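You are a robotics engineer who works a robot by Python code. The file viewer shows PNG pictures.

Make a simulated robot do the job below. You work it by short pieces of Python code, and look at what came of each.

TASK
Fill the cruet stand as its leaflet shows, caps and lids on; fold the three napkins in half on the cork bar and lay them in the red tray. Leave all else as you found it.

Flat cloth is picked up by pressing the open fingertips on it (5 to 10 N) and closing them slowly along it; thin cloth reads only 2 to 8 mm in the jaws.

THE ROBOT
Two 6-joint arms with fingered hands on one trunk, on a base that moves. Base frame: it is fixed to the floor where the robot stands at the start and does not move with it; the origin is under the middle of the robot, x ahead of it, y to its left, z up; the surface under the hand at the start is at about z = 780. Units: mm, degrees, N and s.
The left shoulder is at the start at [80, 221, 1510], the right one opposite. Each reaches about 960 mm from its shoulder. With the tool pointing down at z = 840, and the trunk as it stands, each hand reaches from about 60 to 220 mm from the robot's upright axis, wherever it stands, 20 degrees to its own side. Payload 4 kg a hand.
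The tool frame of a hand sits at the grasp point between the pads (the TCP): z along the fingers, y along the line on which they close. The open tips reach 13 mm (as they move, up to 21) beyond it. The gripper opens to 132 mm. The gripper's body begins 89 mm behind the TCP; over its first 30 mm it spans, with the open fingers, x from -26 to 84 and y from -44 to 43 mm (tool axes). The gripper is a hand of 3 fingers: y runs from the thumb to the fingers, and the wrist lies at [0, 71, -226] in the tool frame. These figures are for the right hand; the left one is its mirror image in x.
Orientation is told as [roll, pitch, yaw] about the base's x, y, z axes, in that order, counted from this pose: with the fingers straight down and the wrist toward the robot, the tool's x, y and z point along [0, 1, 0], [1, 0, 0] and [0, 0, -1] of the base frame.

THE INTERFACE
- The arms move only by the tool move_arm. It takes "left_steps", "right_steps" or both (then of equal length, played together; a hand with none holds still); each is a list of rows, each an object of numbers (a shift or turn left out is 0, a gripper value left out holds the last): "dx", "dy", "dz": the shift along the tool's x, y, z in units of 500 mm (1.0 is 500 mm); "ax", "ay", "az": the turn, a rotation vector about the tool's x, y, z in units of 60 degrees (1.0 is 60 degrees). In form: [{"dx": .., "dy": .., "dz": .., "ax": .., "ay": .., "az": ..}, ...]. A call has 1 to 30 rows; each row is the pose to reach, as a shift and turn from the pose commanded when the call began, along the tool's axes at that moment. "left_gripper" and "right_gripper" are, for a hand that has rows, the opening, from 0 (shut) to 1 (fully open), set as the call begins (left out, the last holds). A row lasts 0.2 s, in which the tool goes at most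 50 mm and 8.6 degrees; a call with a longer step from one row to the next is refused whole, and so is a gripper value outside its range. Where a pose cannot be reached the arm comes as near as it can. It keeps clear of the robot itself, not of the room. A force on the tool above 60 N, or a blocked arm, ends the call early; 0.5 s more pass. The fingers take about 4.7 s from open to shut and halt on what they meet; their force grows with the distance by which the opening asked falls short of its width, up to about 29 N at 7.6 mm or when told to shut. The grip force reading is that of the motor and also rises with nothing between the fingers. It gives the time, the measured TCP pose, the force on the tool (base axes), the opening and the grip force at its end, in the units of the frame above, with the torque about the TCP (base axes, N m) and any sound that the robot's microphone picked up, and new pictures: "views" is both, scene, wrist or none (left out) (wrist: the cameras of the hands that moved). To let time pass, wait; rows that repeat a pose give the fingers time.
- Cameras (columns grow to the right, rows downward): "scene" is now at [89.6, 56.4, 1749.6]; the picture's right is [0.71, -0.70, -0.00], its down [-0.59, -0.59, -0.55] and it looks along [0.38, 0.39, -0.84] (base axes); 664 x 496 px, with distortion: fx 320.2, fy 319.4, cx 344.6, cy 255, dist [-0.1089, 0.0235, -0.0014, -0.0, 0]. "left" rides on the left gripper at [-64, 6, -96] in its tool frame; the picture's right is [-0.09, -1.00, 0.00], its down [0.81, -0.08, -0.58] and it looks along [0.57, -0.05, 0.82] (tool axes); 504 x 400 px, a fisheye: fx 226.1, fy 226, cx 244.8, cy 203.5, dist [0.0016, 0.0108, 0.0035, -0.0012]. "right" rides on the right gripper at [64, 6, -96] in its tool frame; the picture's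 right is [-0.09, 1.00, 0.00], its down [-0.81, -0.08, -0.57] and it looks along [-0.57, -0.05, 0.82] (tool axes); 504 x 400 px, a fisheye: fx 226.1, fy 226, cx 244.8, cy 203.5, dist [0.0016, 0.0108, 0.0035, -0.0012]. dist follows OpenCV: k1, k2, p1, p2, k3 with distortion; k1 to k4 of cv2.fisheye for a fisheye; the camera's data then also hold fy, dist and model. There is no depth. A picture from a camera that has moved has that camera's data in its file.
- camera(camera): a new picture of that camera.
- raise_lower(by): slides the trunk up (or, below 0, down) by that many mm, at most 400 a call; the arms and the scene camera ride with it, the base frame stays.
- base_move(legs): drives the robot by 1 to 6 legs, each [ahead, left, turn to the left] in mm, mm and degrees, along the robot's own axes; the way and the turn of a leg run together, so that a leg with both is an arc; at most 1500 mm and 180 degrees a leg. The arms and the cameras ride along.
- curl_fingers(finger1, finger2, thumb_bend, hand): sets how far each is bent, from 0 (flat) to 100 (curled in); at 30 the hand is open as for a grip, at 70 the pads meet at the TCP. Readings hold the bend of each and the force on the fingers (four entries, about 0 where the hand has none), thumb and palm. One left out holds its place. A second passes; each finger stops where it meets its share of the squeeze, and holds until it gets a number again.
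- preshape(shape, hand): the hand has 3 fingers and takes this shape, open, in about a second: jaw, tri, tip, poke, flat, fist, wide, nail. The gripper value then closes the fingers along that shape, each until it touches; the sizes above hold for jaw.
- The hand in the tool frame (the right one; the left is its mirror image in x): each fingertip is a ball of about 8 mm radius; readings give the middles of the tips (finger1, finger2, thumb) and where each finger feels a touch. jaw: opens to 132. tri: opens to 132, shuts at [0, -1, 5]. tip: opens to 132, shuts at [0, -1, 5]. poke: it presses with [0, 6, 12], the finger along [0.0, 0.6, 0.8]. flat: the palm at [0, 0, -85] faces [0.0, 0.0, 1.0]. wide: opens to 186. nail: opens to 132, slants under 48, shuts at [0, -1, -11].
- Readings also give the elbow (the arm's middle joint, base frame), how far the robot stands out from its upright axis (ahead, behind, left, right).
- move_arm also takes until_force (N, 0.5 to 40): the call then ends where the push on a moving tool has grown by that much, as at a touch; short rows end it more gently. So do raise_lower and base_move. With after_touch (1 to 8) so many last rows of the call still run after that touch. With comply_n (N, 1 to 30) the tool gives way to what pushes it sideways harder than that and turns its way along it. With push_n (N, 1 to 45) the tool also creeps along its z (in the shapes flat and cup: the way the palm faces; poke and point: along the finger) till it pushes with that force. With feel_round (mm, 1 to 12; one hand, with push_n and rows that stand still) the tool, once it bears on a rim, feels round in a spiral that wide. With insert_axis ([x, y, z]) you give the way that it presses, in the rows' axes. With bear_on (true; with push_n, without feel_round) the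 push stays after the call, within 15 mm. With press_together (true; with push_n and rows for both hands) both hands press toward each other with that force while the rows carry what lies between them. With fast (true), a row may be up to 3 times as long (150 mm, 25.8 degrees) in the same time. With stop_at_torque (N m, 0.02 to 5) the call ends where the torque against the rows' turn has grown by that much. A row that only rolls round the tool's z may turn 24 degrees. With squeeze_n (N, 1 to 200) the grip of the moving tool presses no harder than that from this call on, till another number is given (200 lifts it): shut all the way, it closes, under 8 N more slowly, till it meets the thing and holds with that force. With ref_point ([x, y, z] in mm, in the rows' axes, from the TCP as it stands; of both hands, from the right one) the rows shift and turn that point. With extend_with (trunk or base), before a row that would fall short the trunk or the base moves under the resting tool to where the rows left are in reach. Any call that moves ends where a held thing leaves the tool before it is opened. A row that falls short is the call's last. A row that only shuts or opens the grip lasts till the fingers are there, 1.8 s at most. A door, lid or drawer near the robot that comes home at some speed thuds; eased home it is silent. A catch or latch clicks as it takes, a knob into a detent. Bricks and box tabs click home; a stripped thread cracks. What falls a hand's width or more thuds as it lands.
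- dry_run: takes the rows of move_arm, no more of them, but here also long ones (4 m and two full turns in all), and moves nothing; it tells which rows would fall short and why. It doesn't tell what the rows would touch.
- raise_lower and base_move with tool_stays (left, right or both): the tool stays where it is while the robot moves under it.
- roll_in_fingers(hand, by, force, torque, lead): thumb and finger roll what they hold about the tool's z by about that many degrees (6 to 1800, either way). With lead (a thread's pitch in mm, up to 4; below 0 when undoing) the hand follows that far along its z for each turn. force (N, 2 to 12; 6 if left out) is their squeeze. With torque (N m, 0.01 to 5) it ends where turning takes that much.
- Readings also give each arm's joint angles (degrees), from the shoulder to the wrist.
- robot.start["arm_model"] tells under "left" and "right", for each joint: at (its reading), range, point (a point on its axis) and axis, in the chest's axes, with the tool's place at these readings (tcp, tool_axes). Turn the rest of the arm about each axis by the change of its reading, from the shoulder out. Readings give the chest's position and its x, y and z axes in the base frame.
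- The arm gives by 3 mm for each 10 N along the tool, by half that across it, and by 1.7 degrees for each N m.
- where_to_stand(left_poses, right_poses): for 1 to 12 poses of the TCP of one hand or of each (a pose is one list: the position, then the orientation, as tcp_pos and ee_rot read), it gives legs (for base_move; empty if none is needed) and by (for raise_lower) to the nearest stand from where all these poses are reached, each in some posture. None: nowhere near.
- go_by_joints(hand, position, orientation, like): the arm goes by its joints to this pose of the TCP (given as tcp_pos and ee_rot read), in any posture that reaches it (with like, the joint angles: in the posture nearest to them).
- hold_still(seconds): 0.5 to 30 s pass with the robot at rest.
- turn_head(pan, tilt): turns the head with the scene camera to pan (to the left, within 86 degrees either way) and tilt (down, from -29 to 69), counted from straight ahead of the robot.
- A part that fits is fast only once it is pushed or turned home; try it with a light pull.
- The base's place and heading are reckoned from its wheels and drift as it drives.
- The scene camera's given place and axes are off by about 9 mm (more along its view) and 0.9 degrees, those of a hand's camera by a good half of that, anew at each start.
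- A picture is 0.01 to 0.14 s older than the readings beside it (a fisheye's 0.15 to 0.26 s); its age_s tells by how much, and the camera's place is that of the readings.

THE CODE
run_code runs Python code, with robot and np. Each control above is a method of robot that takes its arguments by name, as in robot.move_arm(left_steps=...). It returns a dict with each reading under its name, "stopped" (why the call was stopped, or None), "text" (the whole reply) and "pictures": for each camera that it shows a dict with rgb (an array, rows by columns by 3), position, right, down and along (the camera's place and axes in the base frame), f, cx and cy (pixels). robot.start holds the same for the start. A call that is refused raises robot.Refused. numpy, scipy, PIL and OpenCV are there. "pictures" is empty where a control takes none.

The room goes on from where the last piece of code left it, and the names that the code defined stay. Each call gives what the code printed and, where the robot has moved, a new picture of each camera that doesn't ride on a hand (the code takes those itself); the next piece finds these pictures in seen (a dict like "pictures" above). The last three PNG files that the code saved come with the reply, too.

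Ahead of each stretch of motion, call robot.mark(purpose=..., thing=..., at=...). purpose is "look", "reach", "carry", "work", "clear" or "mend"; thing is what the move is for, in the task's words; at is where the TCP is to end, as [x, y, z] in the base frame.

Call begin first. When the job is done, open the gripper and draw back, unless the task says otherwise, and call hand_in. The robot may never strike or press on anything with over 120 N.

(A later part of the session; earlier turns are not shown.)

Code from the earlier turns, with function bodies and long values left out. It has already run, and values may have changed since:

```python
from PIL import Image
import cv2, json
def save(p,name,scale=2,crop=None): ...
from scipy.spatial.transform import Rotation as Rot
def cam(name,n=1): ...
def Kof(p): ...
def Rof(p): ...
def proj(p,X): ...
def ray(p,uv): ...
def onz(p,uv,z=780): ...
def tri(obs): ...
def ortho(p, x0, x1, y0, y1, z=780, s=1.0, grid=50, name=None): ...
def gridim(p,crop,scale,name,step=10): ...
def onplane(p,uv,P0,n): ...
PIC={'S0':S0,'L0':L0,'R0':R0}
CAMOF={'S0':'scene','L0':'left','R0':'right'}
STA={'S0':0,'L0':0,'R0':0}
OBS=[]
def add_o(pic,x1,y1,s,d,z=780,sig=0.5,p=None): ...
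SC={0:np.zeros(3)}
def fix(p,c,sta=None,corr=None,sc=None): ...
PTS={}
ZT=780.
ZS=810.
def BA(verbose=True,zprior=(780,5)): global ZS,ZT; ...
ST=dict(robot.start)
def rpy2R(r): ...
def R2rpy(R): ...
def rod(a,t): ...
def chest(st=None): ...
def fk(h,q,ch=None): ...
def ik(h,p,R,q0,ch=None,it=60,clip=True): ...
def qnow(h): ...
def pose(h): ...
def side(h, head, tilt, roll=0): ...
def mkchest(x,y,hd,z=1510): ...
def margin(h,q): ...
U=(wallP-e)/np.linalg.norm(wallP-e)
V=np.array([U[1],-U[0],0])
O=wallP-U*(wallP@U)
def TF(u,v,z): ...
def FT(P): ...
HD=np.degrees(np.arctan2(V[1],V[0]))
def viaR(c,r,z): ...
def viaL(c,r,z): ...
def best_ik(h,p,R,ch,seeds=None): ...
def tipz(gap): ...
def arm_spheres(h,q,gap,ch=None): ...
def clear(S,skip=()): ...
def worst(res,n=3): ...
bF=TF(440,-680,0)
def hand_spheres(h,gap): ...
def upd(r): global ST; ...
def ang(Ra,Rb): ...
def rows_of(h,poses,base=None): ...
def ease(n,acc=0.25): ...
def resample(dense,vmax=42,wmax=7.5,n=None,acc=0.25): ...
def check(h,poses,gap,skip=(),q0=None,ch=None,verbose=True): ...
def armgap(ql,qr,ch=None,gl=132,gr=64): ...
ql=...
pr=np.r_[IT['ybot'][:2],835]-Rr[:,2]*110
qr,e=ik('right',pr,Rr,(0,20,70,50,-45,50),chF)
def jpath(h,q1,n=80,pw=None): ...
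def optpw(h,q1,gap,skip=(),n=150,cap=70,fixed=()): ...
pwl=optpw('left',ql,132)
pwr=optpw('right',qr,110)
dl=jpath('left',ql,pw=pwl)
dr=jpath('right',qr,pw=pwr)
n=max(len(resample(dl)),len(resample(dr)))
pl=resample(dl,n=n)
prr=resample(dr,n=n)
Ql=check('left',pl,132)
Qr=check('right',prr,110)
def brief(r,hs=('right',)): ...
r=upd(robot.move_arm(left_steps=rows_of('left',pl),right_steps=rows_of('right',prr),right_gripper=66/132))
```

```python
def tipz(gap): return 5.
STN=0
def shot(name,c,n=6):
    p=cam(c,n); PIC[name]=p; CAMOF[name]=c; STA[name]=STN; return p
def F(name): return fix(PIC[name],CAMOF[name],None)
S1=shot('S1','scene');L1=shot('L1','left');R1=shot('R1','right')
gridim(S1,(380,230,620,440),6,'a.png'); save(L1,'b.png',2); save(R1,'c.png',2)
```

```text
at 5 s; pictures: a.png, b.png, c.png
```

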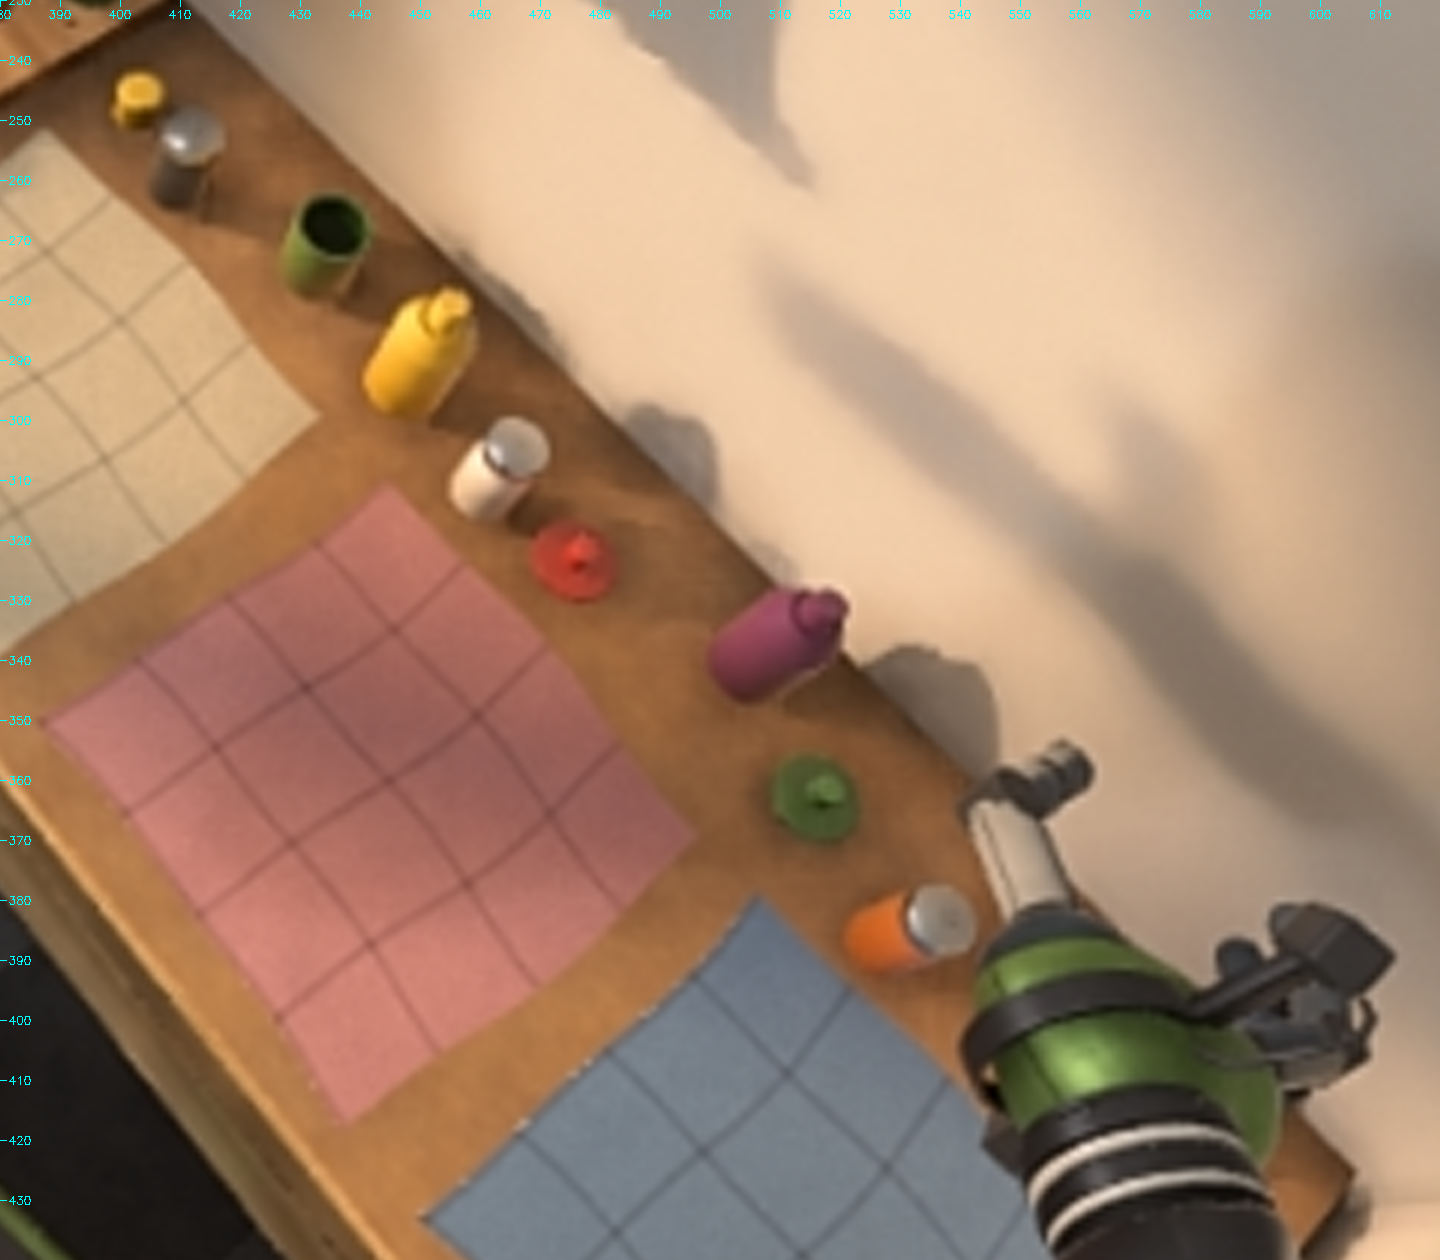

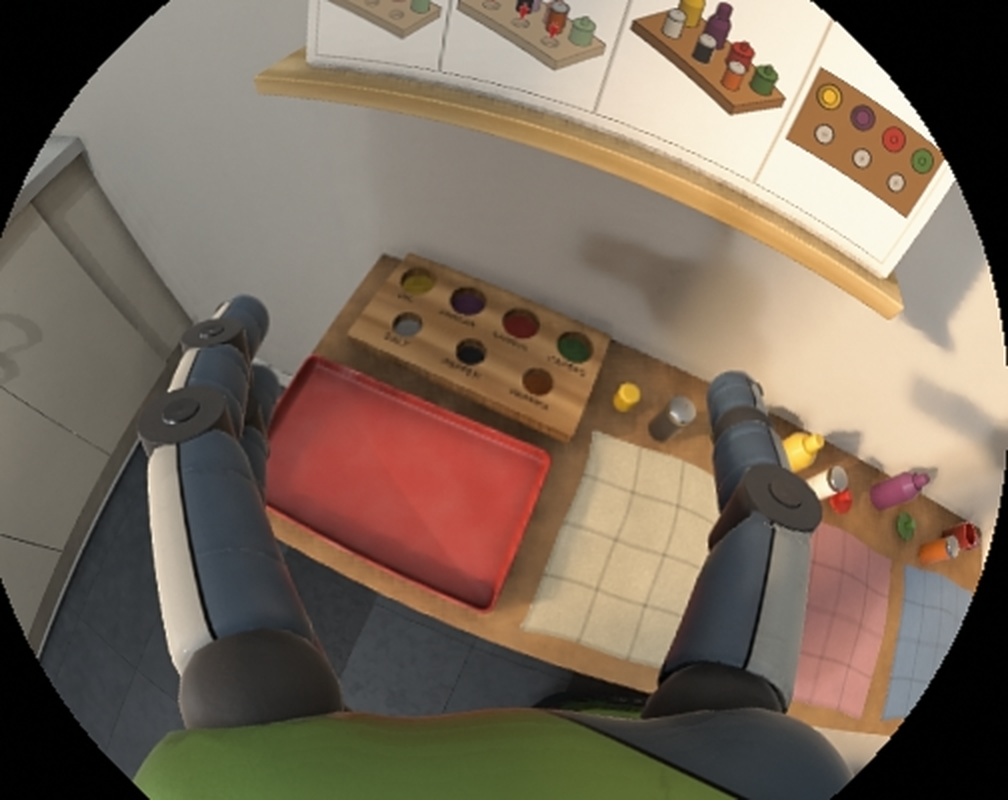

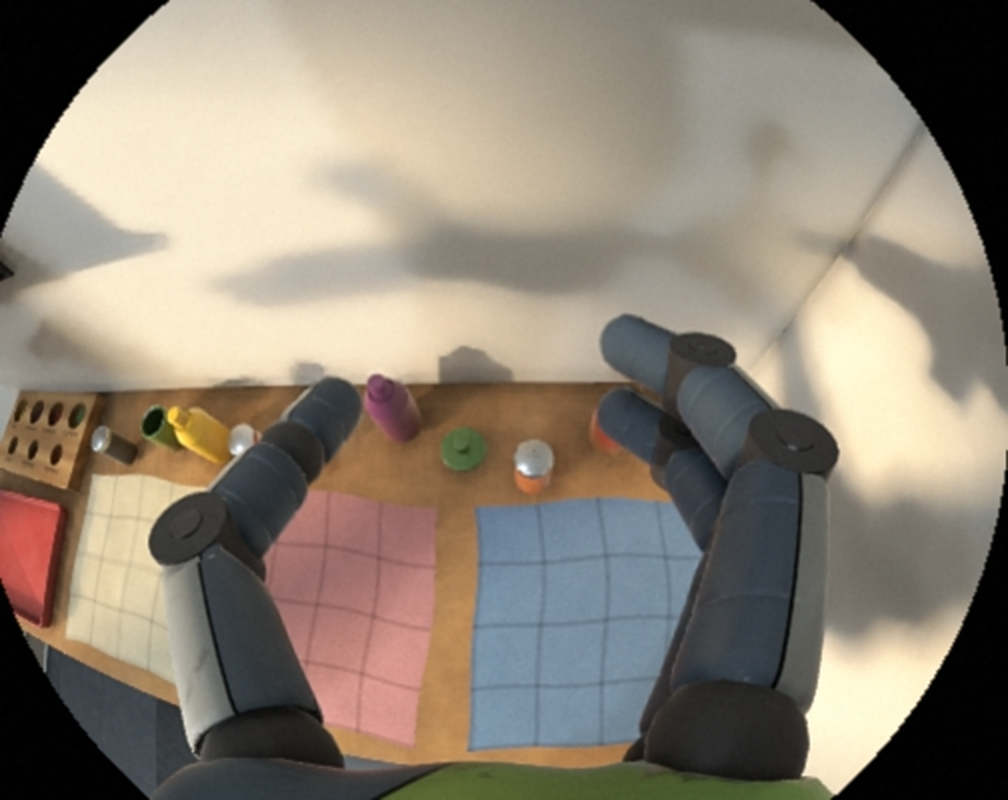

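```python
from scipy import ndimage as ndi
def tortho(p,u0,u1,v0,v1,z,s=1.0,grid=0,name=None,flt=False):
    us=np.arange(u1,u0,-1/s);vs=np.arange(v1,v0,-1/s); Ug,Vg=np.meshgrid(us,vs)
    X=O+Ug.reshape(-1,1)*U+Vg.reshape(-1,1)*V+[0,0,z]; uv=proj(p,X).astype(np.float32)
    im=cv2.remap(p['rgb'].astype(np.float32) if flt else p['rgb'],uv[:,0].reshape(Ug.shape),uv[:,1].reshape(Ug.shape),cv2.INTER_CUBIC)
    if grid:
        for v in range(int(np.ceil(v0/grid))*grid,int(v1),grid):
            r=int(round((v1-v)*s)); cv2.putText(im,str(v),(2,r+4),0,0.4,(0,255,255),1)
            for u in range(int(np.ceil(u0/grid))*grid,int(u1),grid): cv2.drawMarker(im,(int(round((u1-u)*s)),r),(0,255,255),0,5,1)
        for u in range(int(np.ceil(u0/grid))*grid,int(u1),grid): cv2.putText(im,str(u),(int(round((u1-u)*s))-12,12),0,0.4,(0,255,255),1)
    if name: Image.fromarray(im).save(name)
    return im
def cross(p,u,v,z,W=12):
    for it in range(2):
        g=tortho(p,u-24,u+24.1,v-24,v+24.1,z,2,flt=True).mean(2)+1; n=g.shape[0]; c=48
        if g.min()<12: return None
        fits=[]
        for G in(g,g.T):
            pts=[]
            for k in(-32,-22,-13,13,22,32):
                pr_=np.log(G[c+k-4:c+k+5].mean(0)); d=ndi.gaussian_filter1d(pr_,3.0,order=2); w=W*2 if it==0 else 12
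                i=c-w+int(np.argmax(d[c-w:c+w+1]))
                if d[i]<0.0008: return None
                pts.append((k,i+0.5*(d[i-1]-d[i+1])/(d[i-1]-2*d[i]+d[i+1])-c))
            pts=np.array(pts); co=np.polyfit(pts[:,0],pts[:,1],1)
            if np.abs(np.polyval(co,pts[:,0])-pts[:,1]).max()>2.0: return None
            fits.append(co)
        (a,b),(a2,b2)=fits; col=(a*b2+b)/(1-a*a2); row=a2*col+b2
        u=u+0.1-col/2; v=v+0.1-row/2
    return u,v
NAP={'c':(477,-131),'p':(197,-127),'b':(-78,-133)}
def add_grid(name,W=12,sig=0.35):
    global OBS
    p=F(name); got=[]
    for k,(u0,v0) in NAP.items():
        for i in(1,2,3):
            for j in(1,2,3):
                n=f'{k}{i}{j}'; u,v=(FT(PTS[n])[:2] if n in PTS and STA[name]==0 else GUV.get(n,(u0-59.3*j,v0-59.3*i)))
                px=proj(p,TF(u,v,ZT+1.5))[0]
                if not(5<px[0]<p['rgb'].shape[1]-5 and 5<px[1]<p['rgb'].shape[0]-5): continue
                r=cross(p,u,v,ZT+1.5,W)
                if r is None: continue
                OBS=[o for o in OBS if not(o[0]==name and o[1]==n)]; OBS.append((name,n,proj(p,TF(*r,ZT+1.5))[0],sig)); got.append((n,round(r[0]-u,1),round(r[1]-v,1)))
    print(name,got)
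GUV={}
for n in('S1','S0','L0','R0','L1','R1'): add_grid(n,sig=0.25 if n[0]=='S' else 0.4)
BA()
tortho(F('L1'),480,860,-220,20,ZS,3,grid=20,name='a.png')
gridim(S1,(320,110,480,230),7,'b.png')
```

```text
S1 [('c11', np.float64(-6.3), np.float64(5.4)), ('c12', np.float64(2.0), np.float64(-1.3)), ('c13', np.float64(0.3), np.float64(0.2)), ('c21', np.float64(-4.4), np.float64(5.5)), ('c22', np.float64(-5.4), np.float64(8.4)), ('c23', np.float64(0.5), np.float64(-0.3)), ('c31', np.float64(-1.7), np.float64(6.4)), ('c32', np.float64(-1.2), np.float64(6.9)), ('c33', np.float64(0.6), np.float64(-0.2)), ('p11', np.float64(0.4), np.float64(-0.6)), ('p12', np.float64(0.9), np.float64(-0.1)), ('p13', np.float64(-0.6), np.float64(-0.7)), ('p21', np.float64(-0.1), np.float64(0.4)), ('p22', np.float64(-0.2), np.float64(-0.2)), ('p23', np.float64(-0.0), np.float64(-0.7)), ('p31', np.float64(0.1), np.float64(-0.7)), ('p32', np.float64(0.4), np.float64(0.3)), ('p33', np.float64(-0.4), np.float64(-0.3)), ('b11', np.float64(-10.0), np.float64(5.2)), ('b12', np.float64(-9.6), np.float64(10.1)), ('b13', np.float64(-9.2), np.float64(6.3)), ('b21', np.float64(-7.9), np.float64(5.3)), ('b22', np.float64(-9.0), np.float64(8.7)), ('b23', np.float64(-10.0), np.float64(7.2)), ('b31', np.float64(0.0), np.float64(-1.6)), ('b32', np.float64(-5.1), np.float64(7.3)), ('b33', np.float64(-5.0), np.float64(7.7))]
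S0 [('c12', np.float64(2.0), np.float64(-1.3)), ('c13', np.float64(0.3), np.float64(0.3)), ('c23', np.float64(0.4), np.float64(-0.1)), ('c33', np.float64(0.6), np.float64(0.0)), ('p11', np.float64(0.3), np.float64(-0.4)), ('p12', np.float64(0.9), np.float64(0.1)), ('p21', np.float64(-0.1), np.float64(0.6)), ('p22', np.float64(-0.2), np.float64(-0.0)), ('p23', np.float64(-0.1), np.float64(-0.6)), ('p31', np.float64(0.1), np.float64(-0.4)), ('p32', np.float64(0.2), np.float64(0.4)), ('p33', np.float64(-0.4), np.float64(-0.2))]
L0 [('c11', np.float64(-7.0), np.float64(5.8)), ('c12', np.float64(1.9), np.float64(-1.3)), ('c13', np.float64(0.4), np.float64(0.1)), ('c23', np.float64(0.7), np.float64(-0.1)), ('c32', np.float64(-0.9), np.float64(7.7)), ('c33', np.float64(1.4), np.float64(0.2))]
R0 [('p11', np.float64(0.9), np.float64(-0.6)), ('p12', np.float64(1.7), np.float64(-0.3)), ('p13', np.float64(0.6), np.float64(-0.9)), ('p21', np.float64(0.4), np.float64(0.3)), ('p22', np.float64(0.3), np.float64(-0.0)), ('p23', np.float64(0.6), np.float64(-0.6)), ('p31', np.float64(0.4), np.float64(-0.4)), ('p32', np.float64(0.7), np.float64(0.4)), ('p33', np.float64(0.1), np.float64(-0.4))]
L1 [('c11', np.float64(-3.8), np.float64(11.0)), ('c12', np.float64(4.4), np.float64(4.4)), ('c21', np.float64(-1.2), np.float64(10.6)), ('c31', np.float64(1.1), np.float64(10.8)), ('c32', np.float64(1.1), np.float64(11.8)), ('p33', np.float64(0.0), np.float64(4.7))]
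R1 [('c33', np.float64(2.3), np.float64(-0.1)), ('p12', np.float64(0.5), np.float64(1.7)), ('p13', np.float64(-1.4), np.float64(1.2)), ('p22', np.float64(-0.9), np.float64(1.3)), ('p23', np.float64(-1.1), np.float64(1.1)), ('p33', np.float64(-1.8), np.float64(0.9)), ('b11', np.float64(-12.1), np.float64(7.6)), ('b13', np.float64(-11.8), np.float64(9.3)), ('b21', np.float64(-10.3), np.float64(7.7)), ('b22', np.float64(-11.7), np.float64(11.2)), ('b31', np.float64(-2.6), np.float64(0.5)), ('b32', np.float64(-8.2), np.float64(9.5))]
scene [  1.2   4.1 -11.7] [-0.86  0.62  0.77] sd [4.5 5.1 3.1] [0.25 0.23 0.15]
left [-1.8  2.5 -5.6] [-0.31  0.34  0.01] sd [1.5 2.1 1.9] [0.18 0.16 0.13]
right [ 2.  -1.3 -3.9] [-0.05  0.49  0.43] sd [1.8 1.3 1.4] [0.14 0.12 0.11]
ZT 780.0080523626098 2.735478368031433 ZS 805.999263311102 2.7980123663404877 {0: (array([0., 0.]), np.float64(0.0))}
S0 rms 0.19 []
R0 rms 0.48 [('b31', np.float64(1.9))]
L0 rms 0.38 []
S1 rms 0.05 []
L1 rms 0.08 []
R1 rms 0.08 []
at 5 s; pictures: a.png, b.png
```

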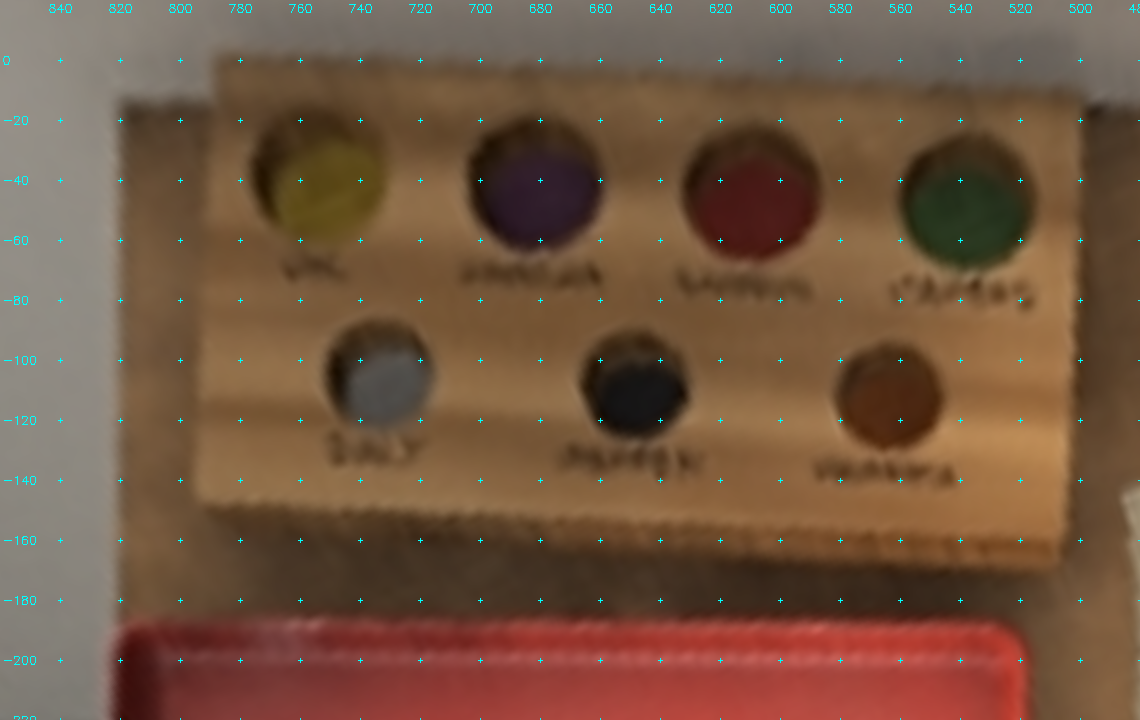

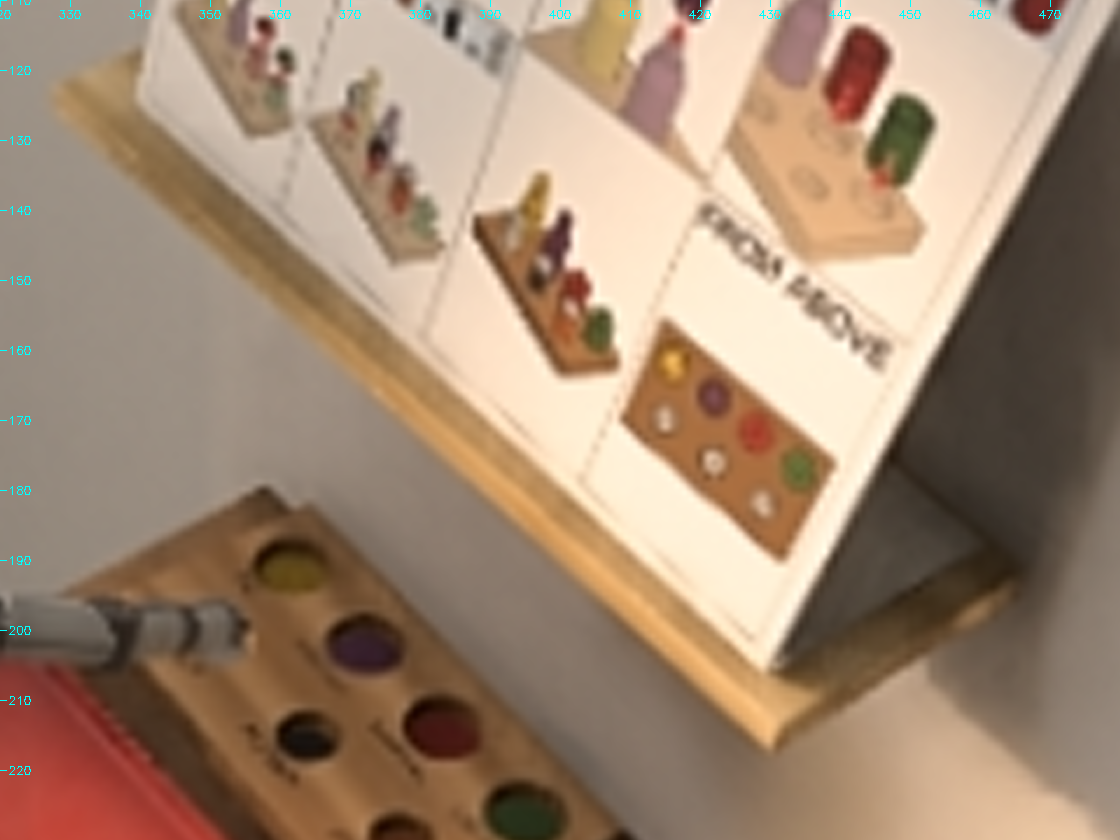

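```python
add_o('L1',0,0,1,{})
def add_t(pic,u1,v1,s,z,d,sig=0.5,p=None):
    p=p or F(pic)
    for k,(c,r) in d.items(): OBS.append((pic,k,proj(p,TF(u1-c/s,v1-r/s,z))[0],sig))
add_t('L1',860,20,3,ZS,dict(Wyellow=(319,177),Wpurple=(536,184),Wred=(752,193),Wgreen=(968,201),Wsalt=(380,373),Wpep=(635,384),Wpap=(890,395)),0.3)
for a,b in[((430.4,217.1),(893,320)),((327.6,122.9),(256,78)),((328,126),(259,93))]:
    X,e=tri([(F('S1'),a),(F('L1'),np.array(b)/2-.25)]); print(FT(X),e)
BA()
GUV={n:tuple(FT(PTS[n])[:2]) for n in PTS if n[0] in 'cpb'}
x0,y0,h0=ST['robot x, y, heading']; print(x0,y0,h0)
# arc leg: chord = R(h/2)*[ahead,left]*sinc
d=bF[:2]-[x0,y0]; th=np.radians(HD-h0); Rm=Rot.from_euler('z',np.radians(h0)+th/2).as_matrix()[:2,:2]; leg=Rm.T@d/(np.sin(th/2)/(th/2)); print(leg)
robot.mark(purpose='reach',thing='yellow oil bottle',at=[float(x) for x in pr])
r=upd(robot.base_move(legs=[[float(leg[0]),float(leg[1]),float(HD-h0)]])); brief(r,('left','right')); print(r['robot x, y, heading'],bF,FT(np.r_[r['robot x, y, heading'][:2],0]))
```

```text
[ 355.7 -135.9 1108.4] [0.6, 0.6]
[ 827.8 -136.6 1122.4] [2.0, 2.0]
[ 832.  -133.4 1106.9] [1.6, 1.6]
scene [  1.    2.8 -10.5] [-0.94  0.65  0.79] sd [4.4 4.4 2.1] [0.2  0.23 0.14]
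left [-1.5  2.9 -6.1] [-0.31  0.3  -0.03] sd [1.5 2.  1.8] [0.17 0.13 0.11]
right [ 1.7 -1.1 -4.1] [-0.06  0.5   0.45] sd [1.7 1.3 1.4] [0.13 0.12 0.11]
ZT 780.526028852797 2.5210383440124056 ZS 807.4622984291373 2.2501691962358903 {0: (array([0., 0.]), np.float64(0.0))}
S0 rms 0.22 []
R0 rms 0.48 [('b31', np.float64(1.9))]
L0 rms 0.4 []
S1 rms 0.05 []
L1 rms 0.09 []
R1 rms 0.08 []
-3.8 -4.2 0.0
[ 61.86222574 441.66355609]
t=8.7 stopped=None
 left: uvz [ 940.  -198.4 1147.2] rot [-59.9, 0.0, 90.1] F [0.7, -2.3, -1.0] M [0.14, -0.16, 0.32] gap 131.9 grip 0.1 tips [[-12.3, 73.9, 5.4], [11.7, 74.2, 5.3], [0.5, -74.8, 3.8]] ff [0.0, 0.0, 0.0, 0.0, 0.0, 0.0] q [58.3, 1.0, 0.0, 116.8, 70.8, -102.3, 45.5]
 right: uvz [ 235.1 -178.6 1107.1] rot [60.0, -0.1, -104.7] F [0.2, -1.5, -1.4] M [0.05, -0.23, 0.17] gap 65.4 grip 0.0 tips [[12.1, 40.4, 4.1], [-11.8, 40.6, 5.8], [-0.2, -41.7, 4.1]] ff [0.0, 0.0, 0.1, 0.0, 0.0, 0.0] q [11.0, -23.7, 0.0, 131.5, 52.5, -63.6, 55.5] 
 []
[95.4, 431.9, -9.6] [ 95.01656828 430.14497256   0.        ] [ 441.8 -679.9    0. ]
at 9 s; pictures: scene
```

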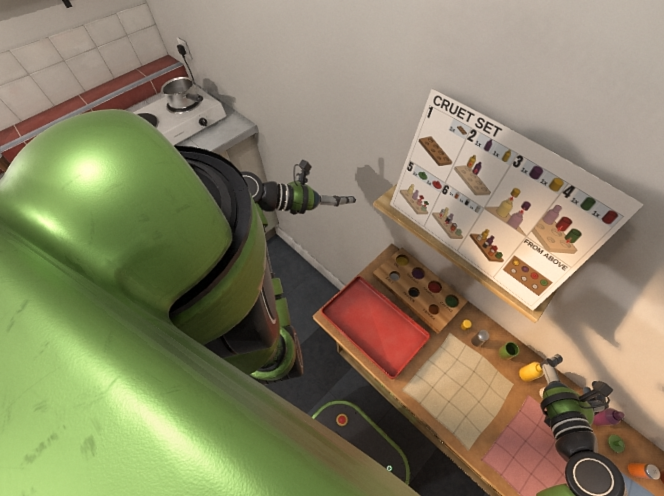

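```python
STN=1; SC[1]=np.zeros(3)
shot('S2','scene');shot('L2','left');shot('R2','right')
def add_grid(name,W=12,sig=0.35,keys='cpb',verbose=False):
    global OBS
    p=fix(PIC[name],CAMOF[name],STA[name]); got=[]
    for k in keys:
        for i in(1,2,3):
            for j in(1,2,3):
                n=f'{k}{i}{j}'; u,v=GUV0[n]
                px=proj(p,TF0(u,v,ZT+1.5))[0]
                if not(5<px[0]<p['rgb'].shape[1]-5 and 5<px[1]<p['rgb'].shape[0]-5): continue
                global O,U,V; sv=(O,U,V); O,U,V=O0,U0,V0
                try: r=cross(p,u,v,ZT+1.5,W)
                finally: O,U,V=sv
                if r is None: continue
                OBS=[o for o in OBS if not(o[0]==name and o[1]==n)]; OBS.append((name,n,proj(p,TF0(*r,ZT+1.5))[0],sig)); got.append((n,round(float(r[0]-u),1),round(float(r[1]-v),1)))
    print(name,len(got),got if verbose else np.median([g[1:] for g in got],0) if got else '')
O0,U0,V0=O.copy(),U.copy(),V.copy(); GUV0=dict(GUV)
def TF0(u,v,z): return O0+u*U0+v*V0+np.array([0,0,z])
for n in('S2','R2','L2'): add_grid(n,verbose=True,sig=.3)
robot.mark(purpose='look',thing='leaflet and cruet parts',at=[float(x) for x in ST['right_tcp_pos']])
r=upd(robot.turn_head(pan=-8,tilt=52)); shot('S3','scene')
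robot.mark(purpose='reach',thing='yellow oil bottle',at=[float(x) for x in pr])
r=upd(robot.raise_lower(by=-220)); brief(r,('left','right')); print(r['chest position'],r['robot x, y, heading'])
shot('S4','scene');shot('L4','left');shot('R4','right')
save(PIC['S4'],'a.png',2);save(PIC['L4'],'b.png',2);save(PIC['R4'],'c.png',2)
```

```text
S2 14 [('c11', -0.4, 0.0), ('c12', -0.3, -0.0), ('c13', -0.3, 0.1), ('c21', -0.2, 0.3), ('c22', -0.0, 0.1), ('c23', -0.1, -0.2), ('c31', -0.1, 0.1), ('c32', -0.0, 0.1), ('c33', 0.3, 0.0), ('p11', -0.5, -0.4), ('p21', -0.1, -0.3), ('p22', -0.3, -0.5), ('p31', 0.1, -0.4), ('p32', 0.1, -0.4)]
R2 14 [('c11', 1.6, 0.1), ('c12', 1.6, 0.2), ('c13', 1.5, 0.2), ('c21', 1.9, 0.3), ('c22', 1.9, 0.1), ('c23', 1.9, -0.1), ('c31', 1.8, 0.1), ('c32', 1.9, 0.0), ('c33', 2.0, -0.1), ('p11', 1.0, -0.3), ('p21', 1.4, -0.1), ('p31', 1.5, -0.3), ('b21', 0.6, -0.7), ('b31', 0.5, -1.4)]
L2 0 []
t=13.5 stopped=None
 left: uvz [ 939.1 -198.5  928.2] rot [-59.9, 0.0, 90.1] F [0.6, -1.8, -1.3] M [0.11, -0.21, 0.26] gap 131.9 grip 0.1 tips [[-12.3, 73.9, 5.4], [11.7, 74.2, 5.3], [0.5, -74.8, 3.8]] ff [0.1, 0.0, 0.0, 0.0, 0.0, 0.0] q [58.3, 1.0, 0.0, 116.7, 70.8, -102.4, 45.5]
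 right: uvz [ 233.7 -179.2  888.2] rot [60.0, -0.1, -104.7] F [-0.4, -2.1, -1.0] M [0.1, -0.22, 0.25] gap 65.4 grip 0.1 tips [[12.1, 40.4, 4.1], [-11.8, 40.6, 5.8], [-0.2, -41.7, 4.1]] ff [0.1, 0.0, 0.0, 0.0, 0.0, 0.1] q [11.1, -23.7, 0.0, 131.6, 52.5, -63.7, 55.5] 
 []
[99.9, 434.4, 1290.5] [95.4, 431.9, -9.6]
at 14 s; pictures: scene, a.png, b.png, c.png
```

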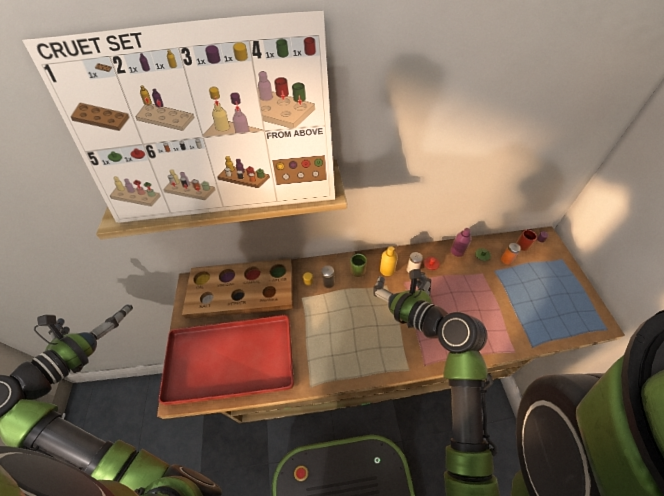

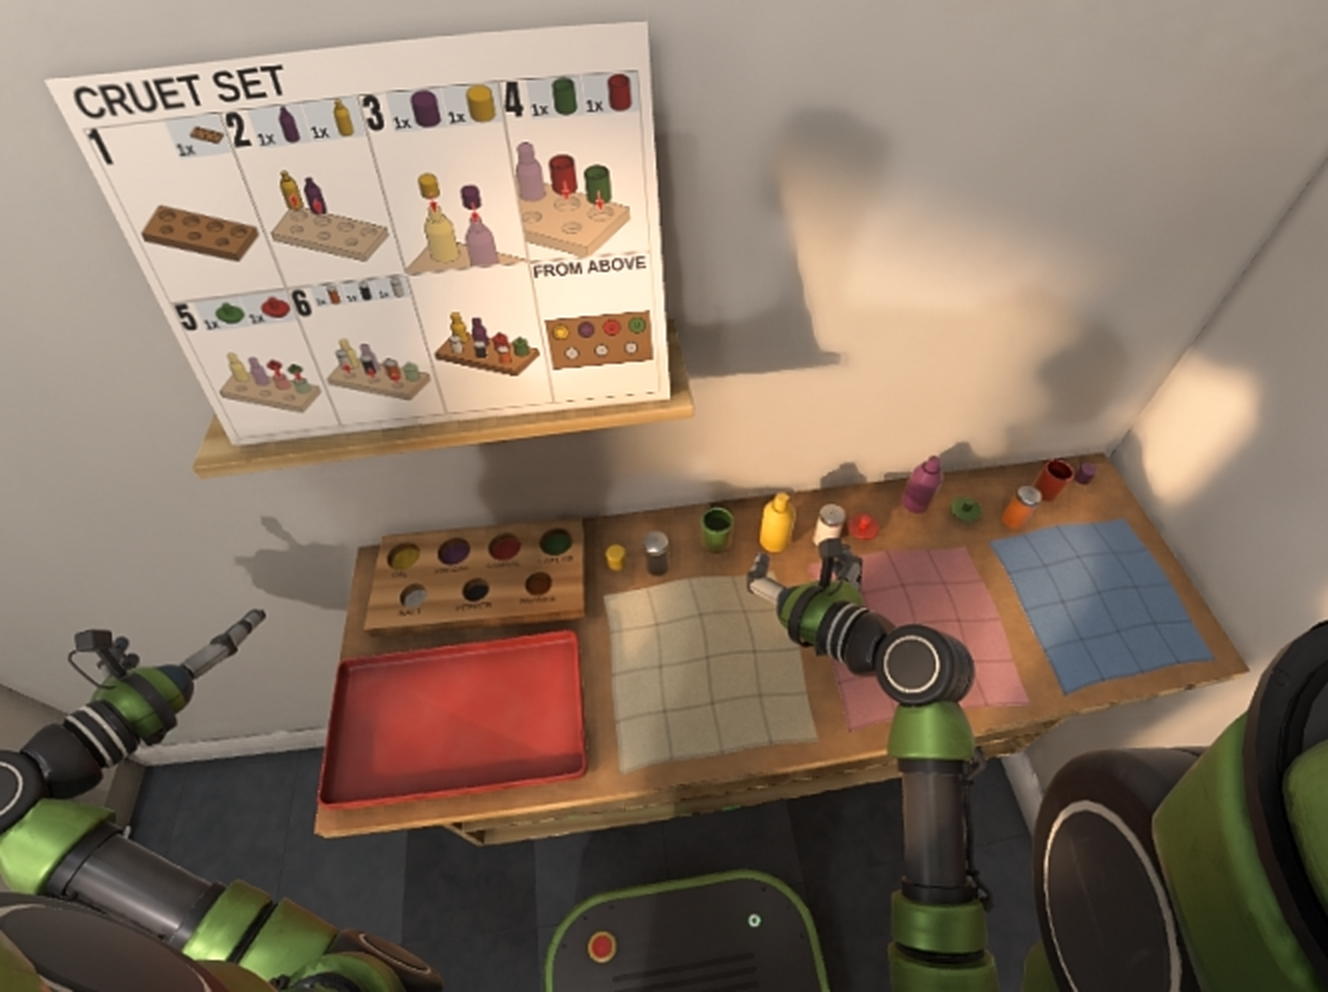

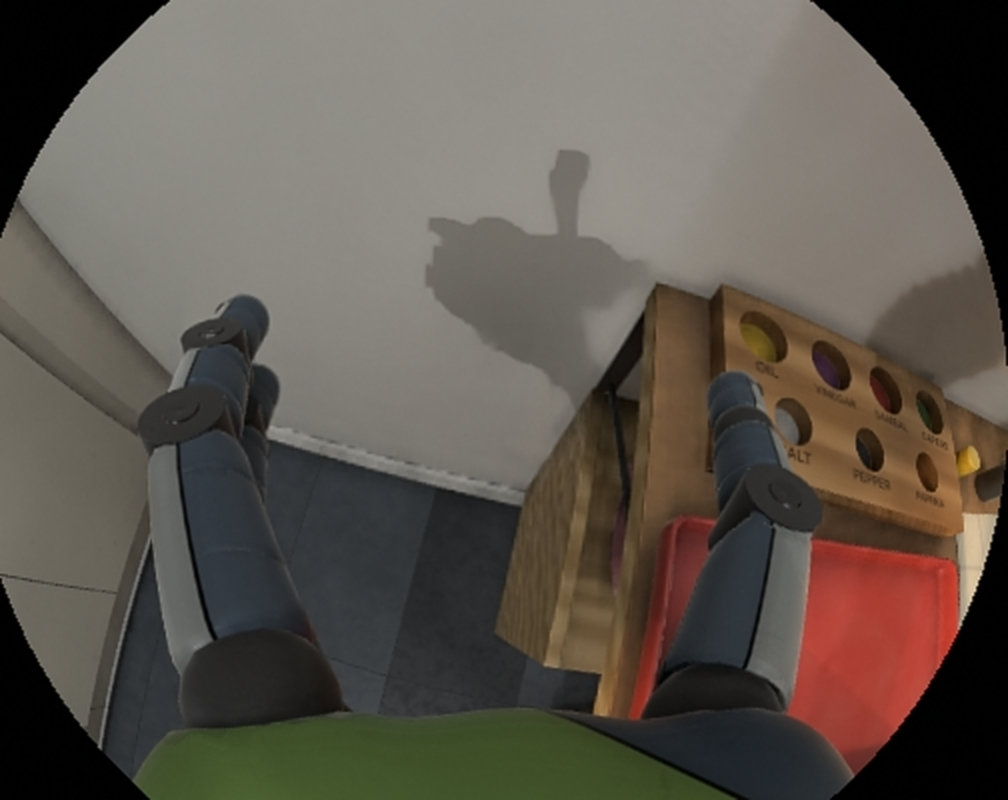

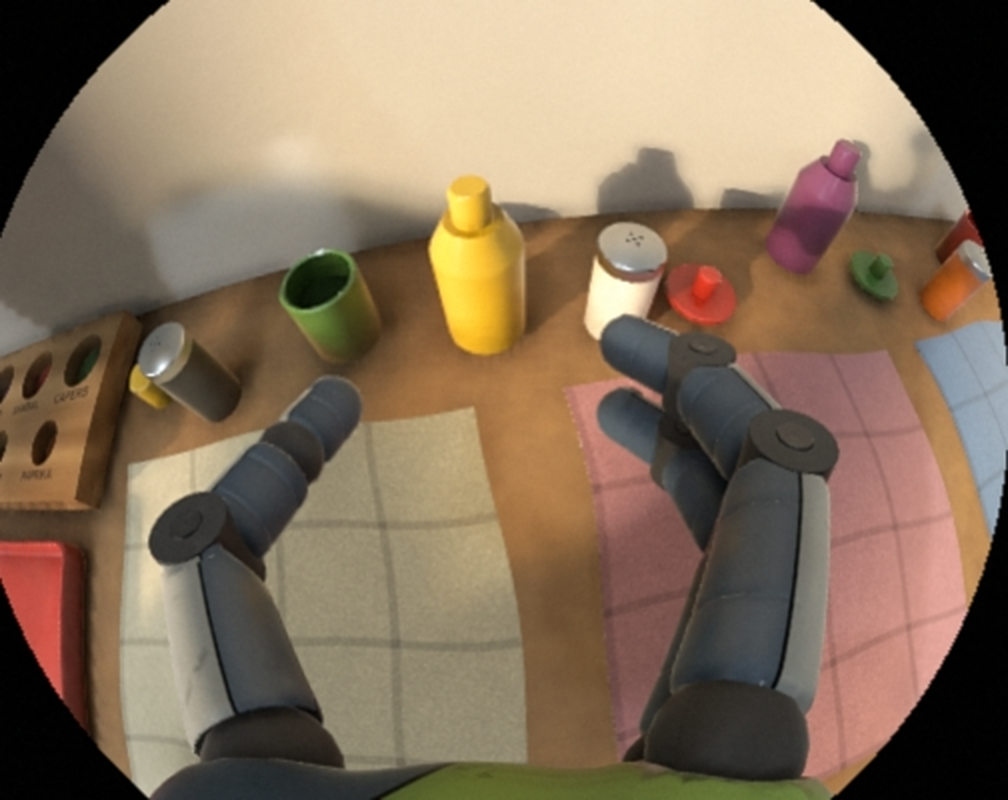

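```python
S4b=cam('scene',12)
src=np.float32([[46,80],[647,22],[670,398],[233,445]])/2-.25
# undistort-aware rectification of the leaflet
p=S4b; rr=ray(p,src)@Rof(p).T; nn=np.float32(rr[:,:2]/rr[:,2:])
H=cv2.getPerspectiveTransform(np.float32([[0,0],[1500,0],[1500,1060],[0,1060]]),nn)
gx,gy=np.meshgrid(np.arange(1500),np.arange(1060)); q=np.c_[gx.ravel(),gy.ravel(),np.ones(gx.size)]@H.T; q/=q[:,2:]
uv=proj(p,p['position']+500*q@Rof(p)).astype(np.float32)
Image.fromarray(cv2.remap(p['rgb'],uv[:,0].reshape(gx.shape),uv[:,1].reshape(gx.shape),cv2.INTER_LANCZOS4)).save('a.png')
for n in('S3','S4','R4'): add_grid(n,verbose=False,sig=.3)
BA()
tortho(F('L4'),480,820,-180,10,ZS,4,grid=20,name='b.png')
tortho(F('S4'),480,820,-180,10,ZS,4,grid=20,name='c.png')
```

```text
S3 16 [-0.15  1.35]
S4 21 [0.6 0.1]
R4 5 [-0.5 -1.2]
scene [  6.3   0.2 -10.8] [-1.11  0.39  0.84] sd [1.2 1.1 1. ] [0.07 0.07 0.05]
left [-0.4  1.1 -5.8] [-0.54  0.21 -0.05] sd [1.  1.2 0.9] [0.12 0.11 0.09]
right [ 1.8 -1.9 -2.2] [-0.13  0.58  0.27] sd [0.8 0.5 0.7] [0.06 0.07 0.06]
ZT 779.6505834236673 1.0288919375651924 ZS 807.4028913598535 1.2266441514396877 {0: (array([0., 0.]), np.float64(0.0)), 1: (array([ 0.1, -0.8]), np.float64(0.11))}
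S0 rms 0.25 []
R0 rms 0.61 [('c33', np.float64(1.7)), ('b31', np.float64(2.0))]
L0 rms 0.42 []
S1 rms 0.07 []
L1 rms 0.11 []
R1 rms 0.24 []
S2 rms 0.16 []
R2 rms 0.4 []
S3 rms 0.12 []
S4 rms 0.12 []
R4 rms 0.35 []
at 14 s; pictures: a.png, b.png, c.png
```

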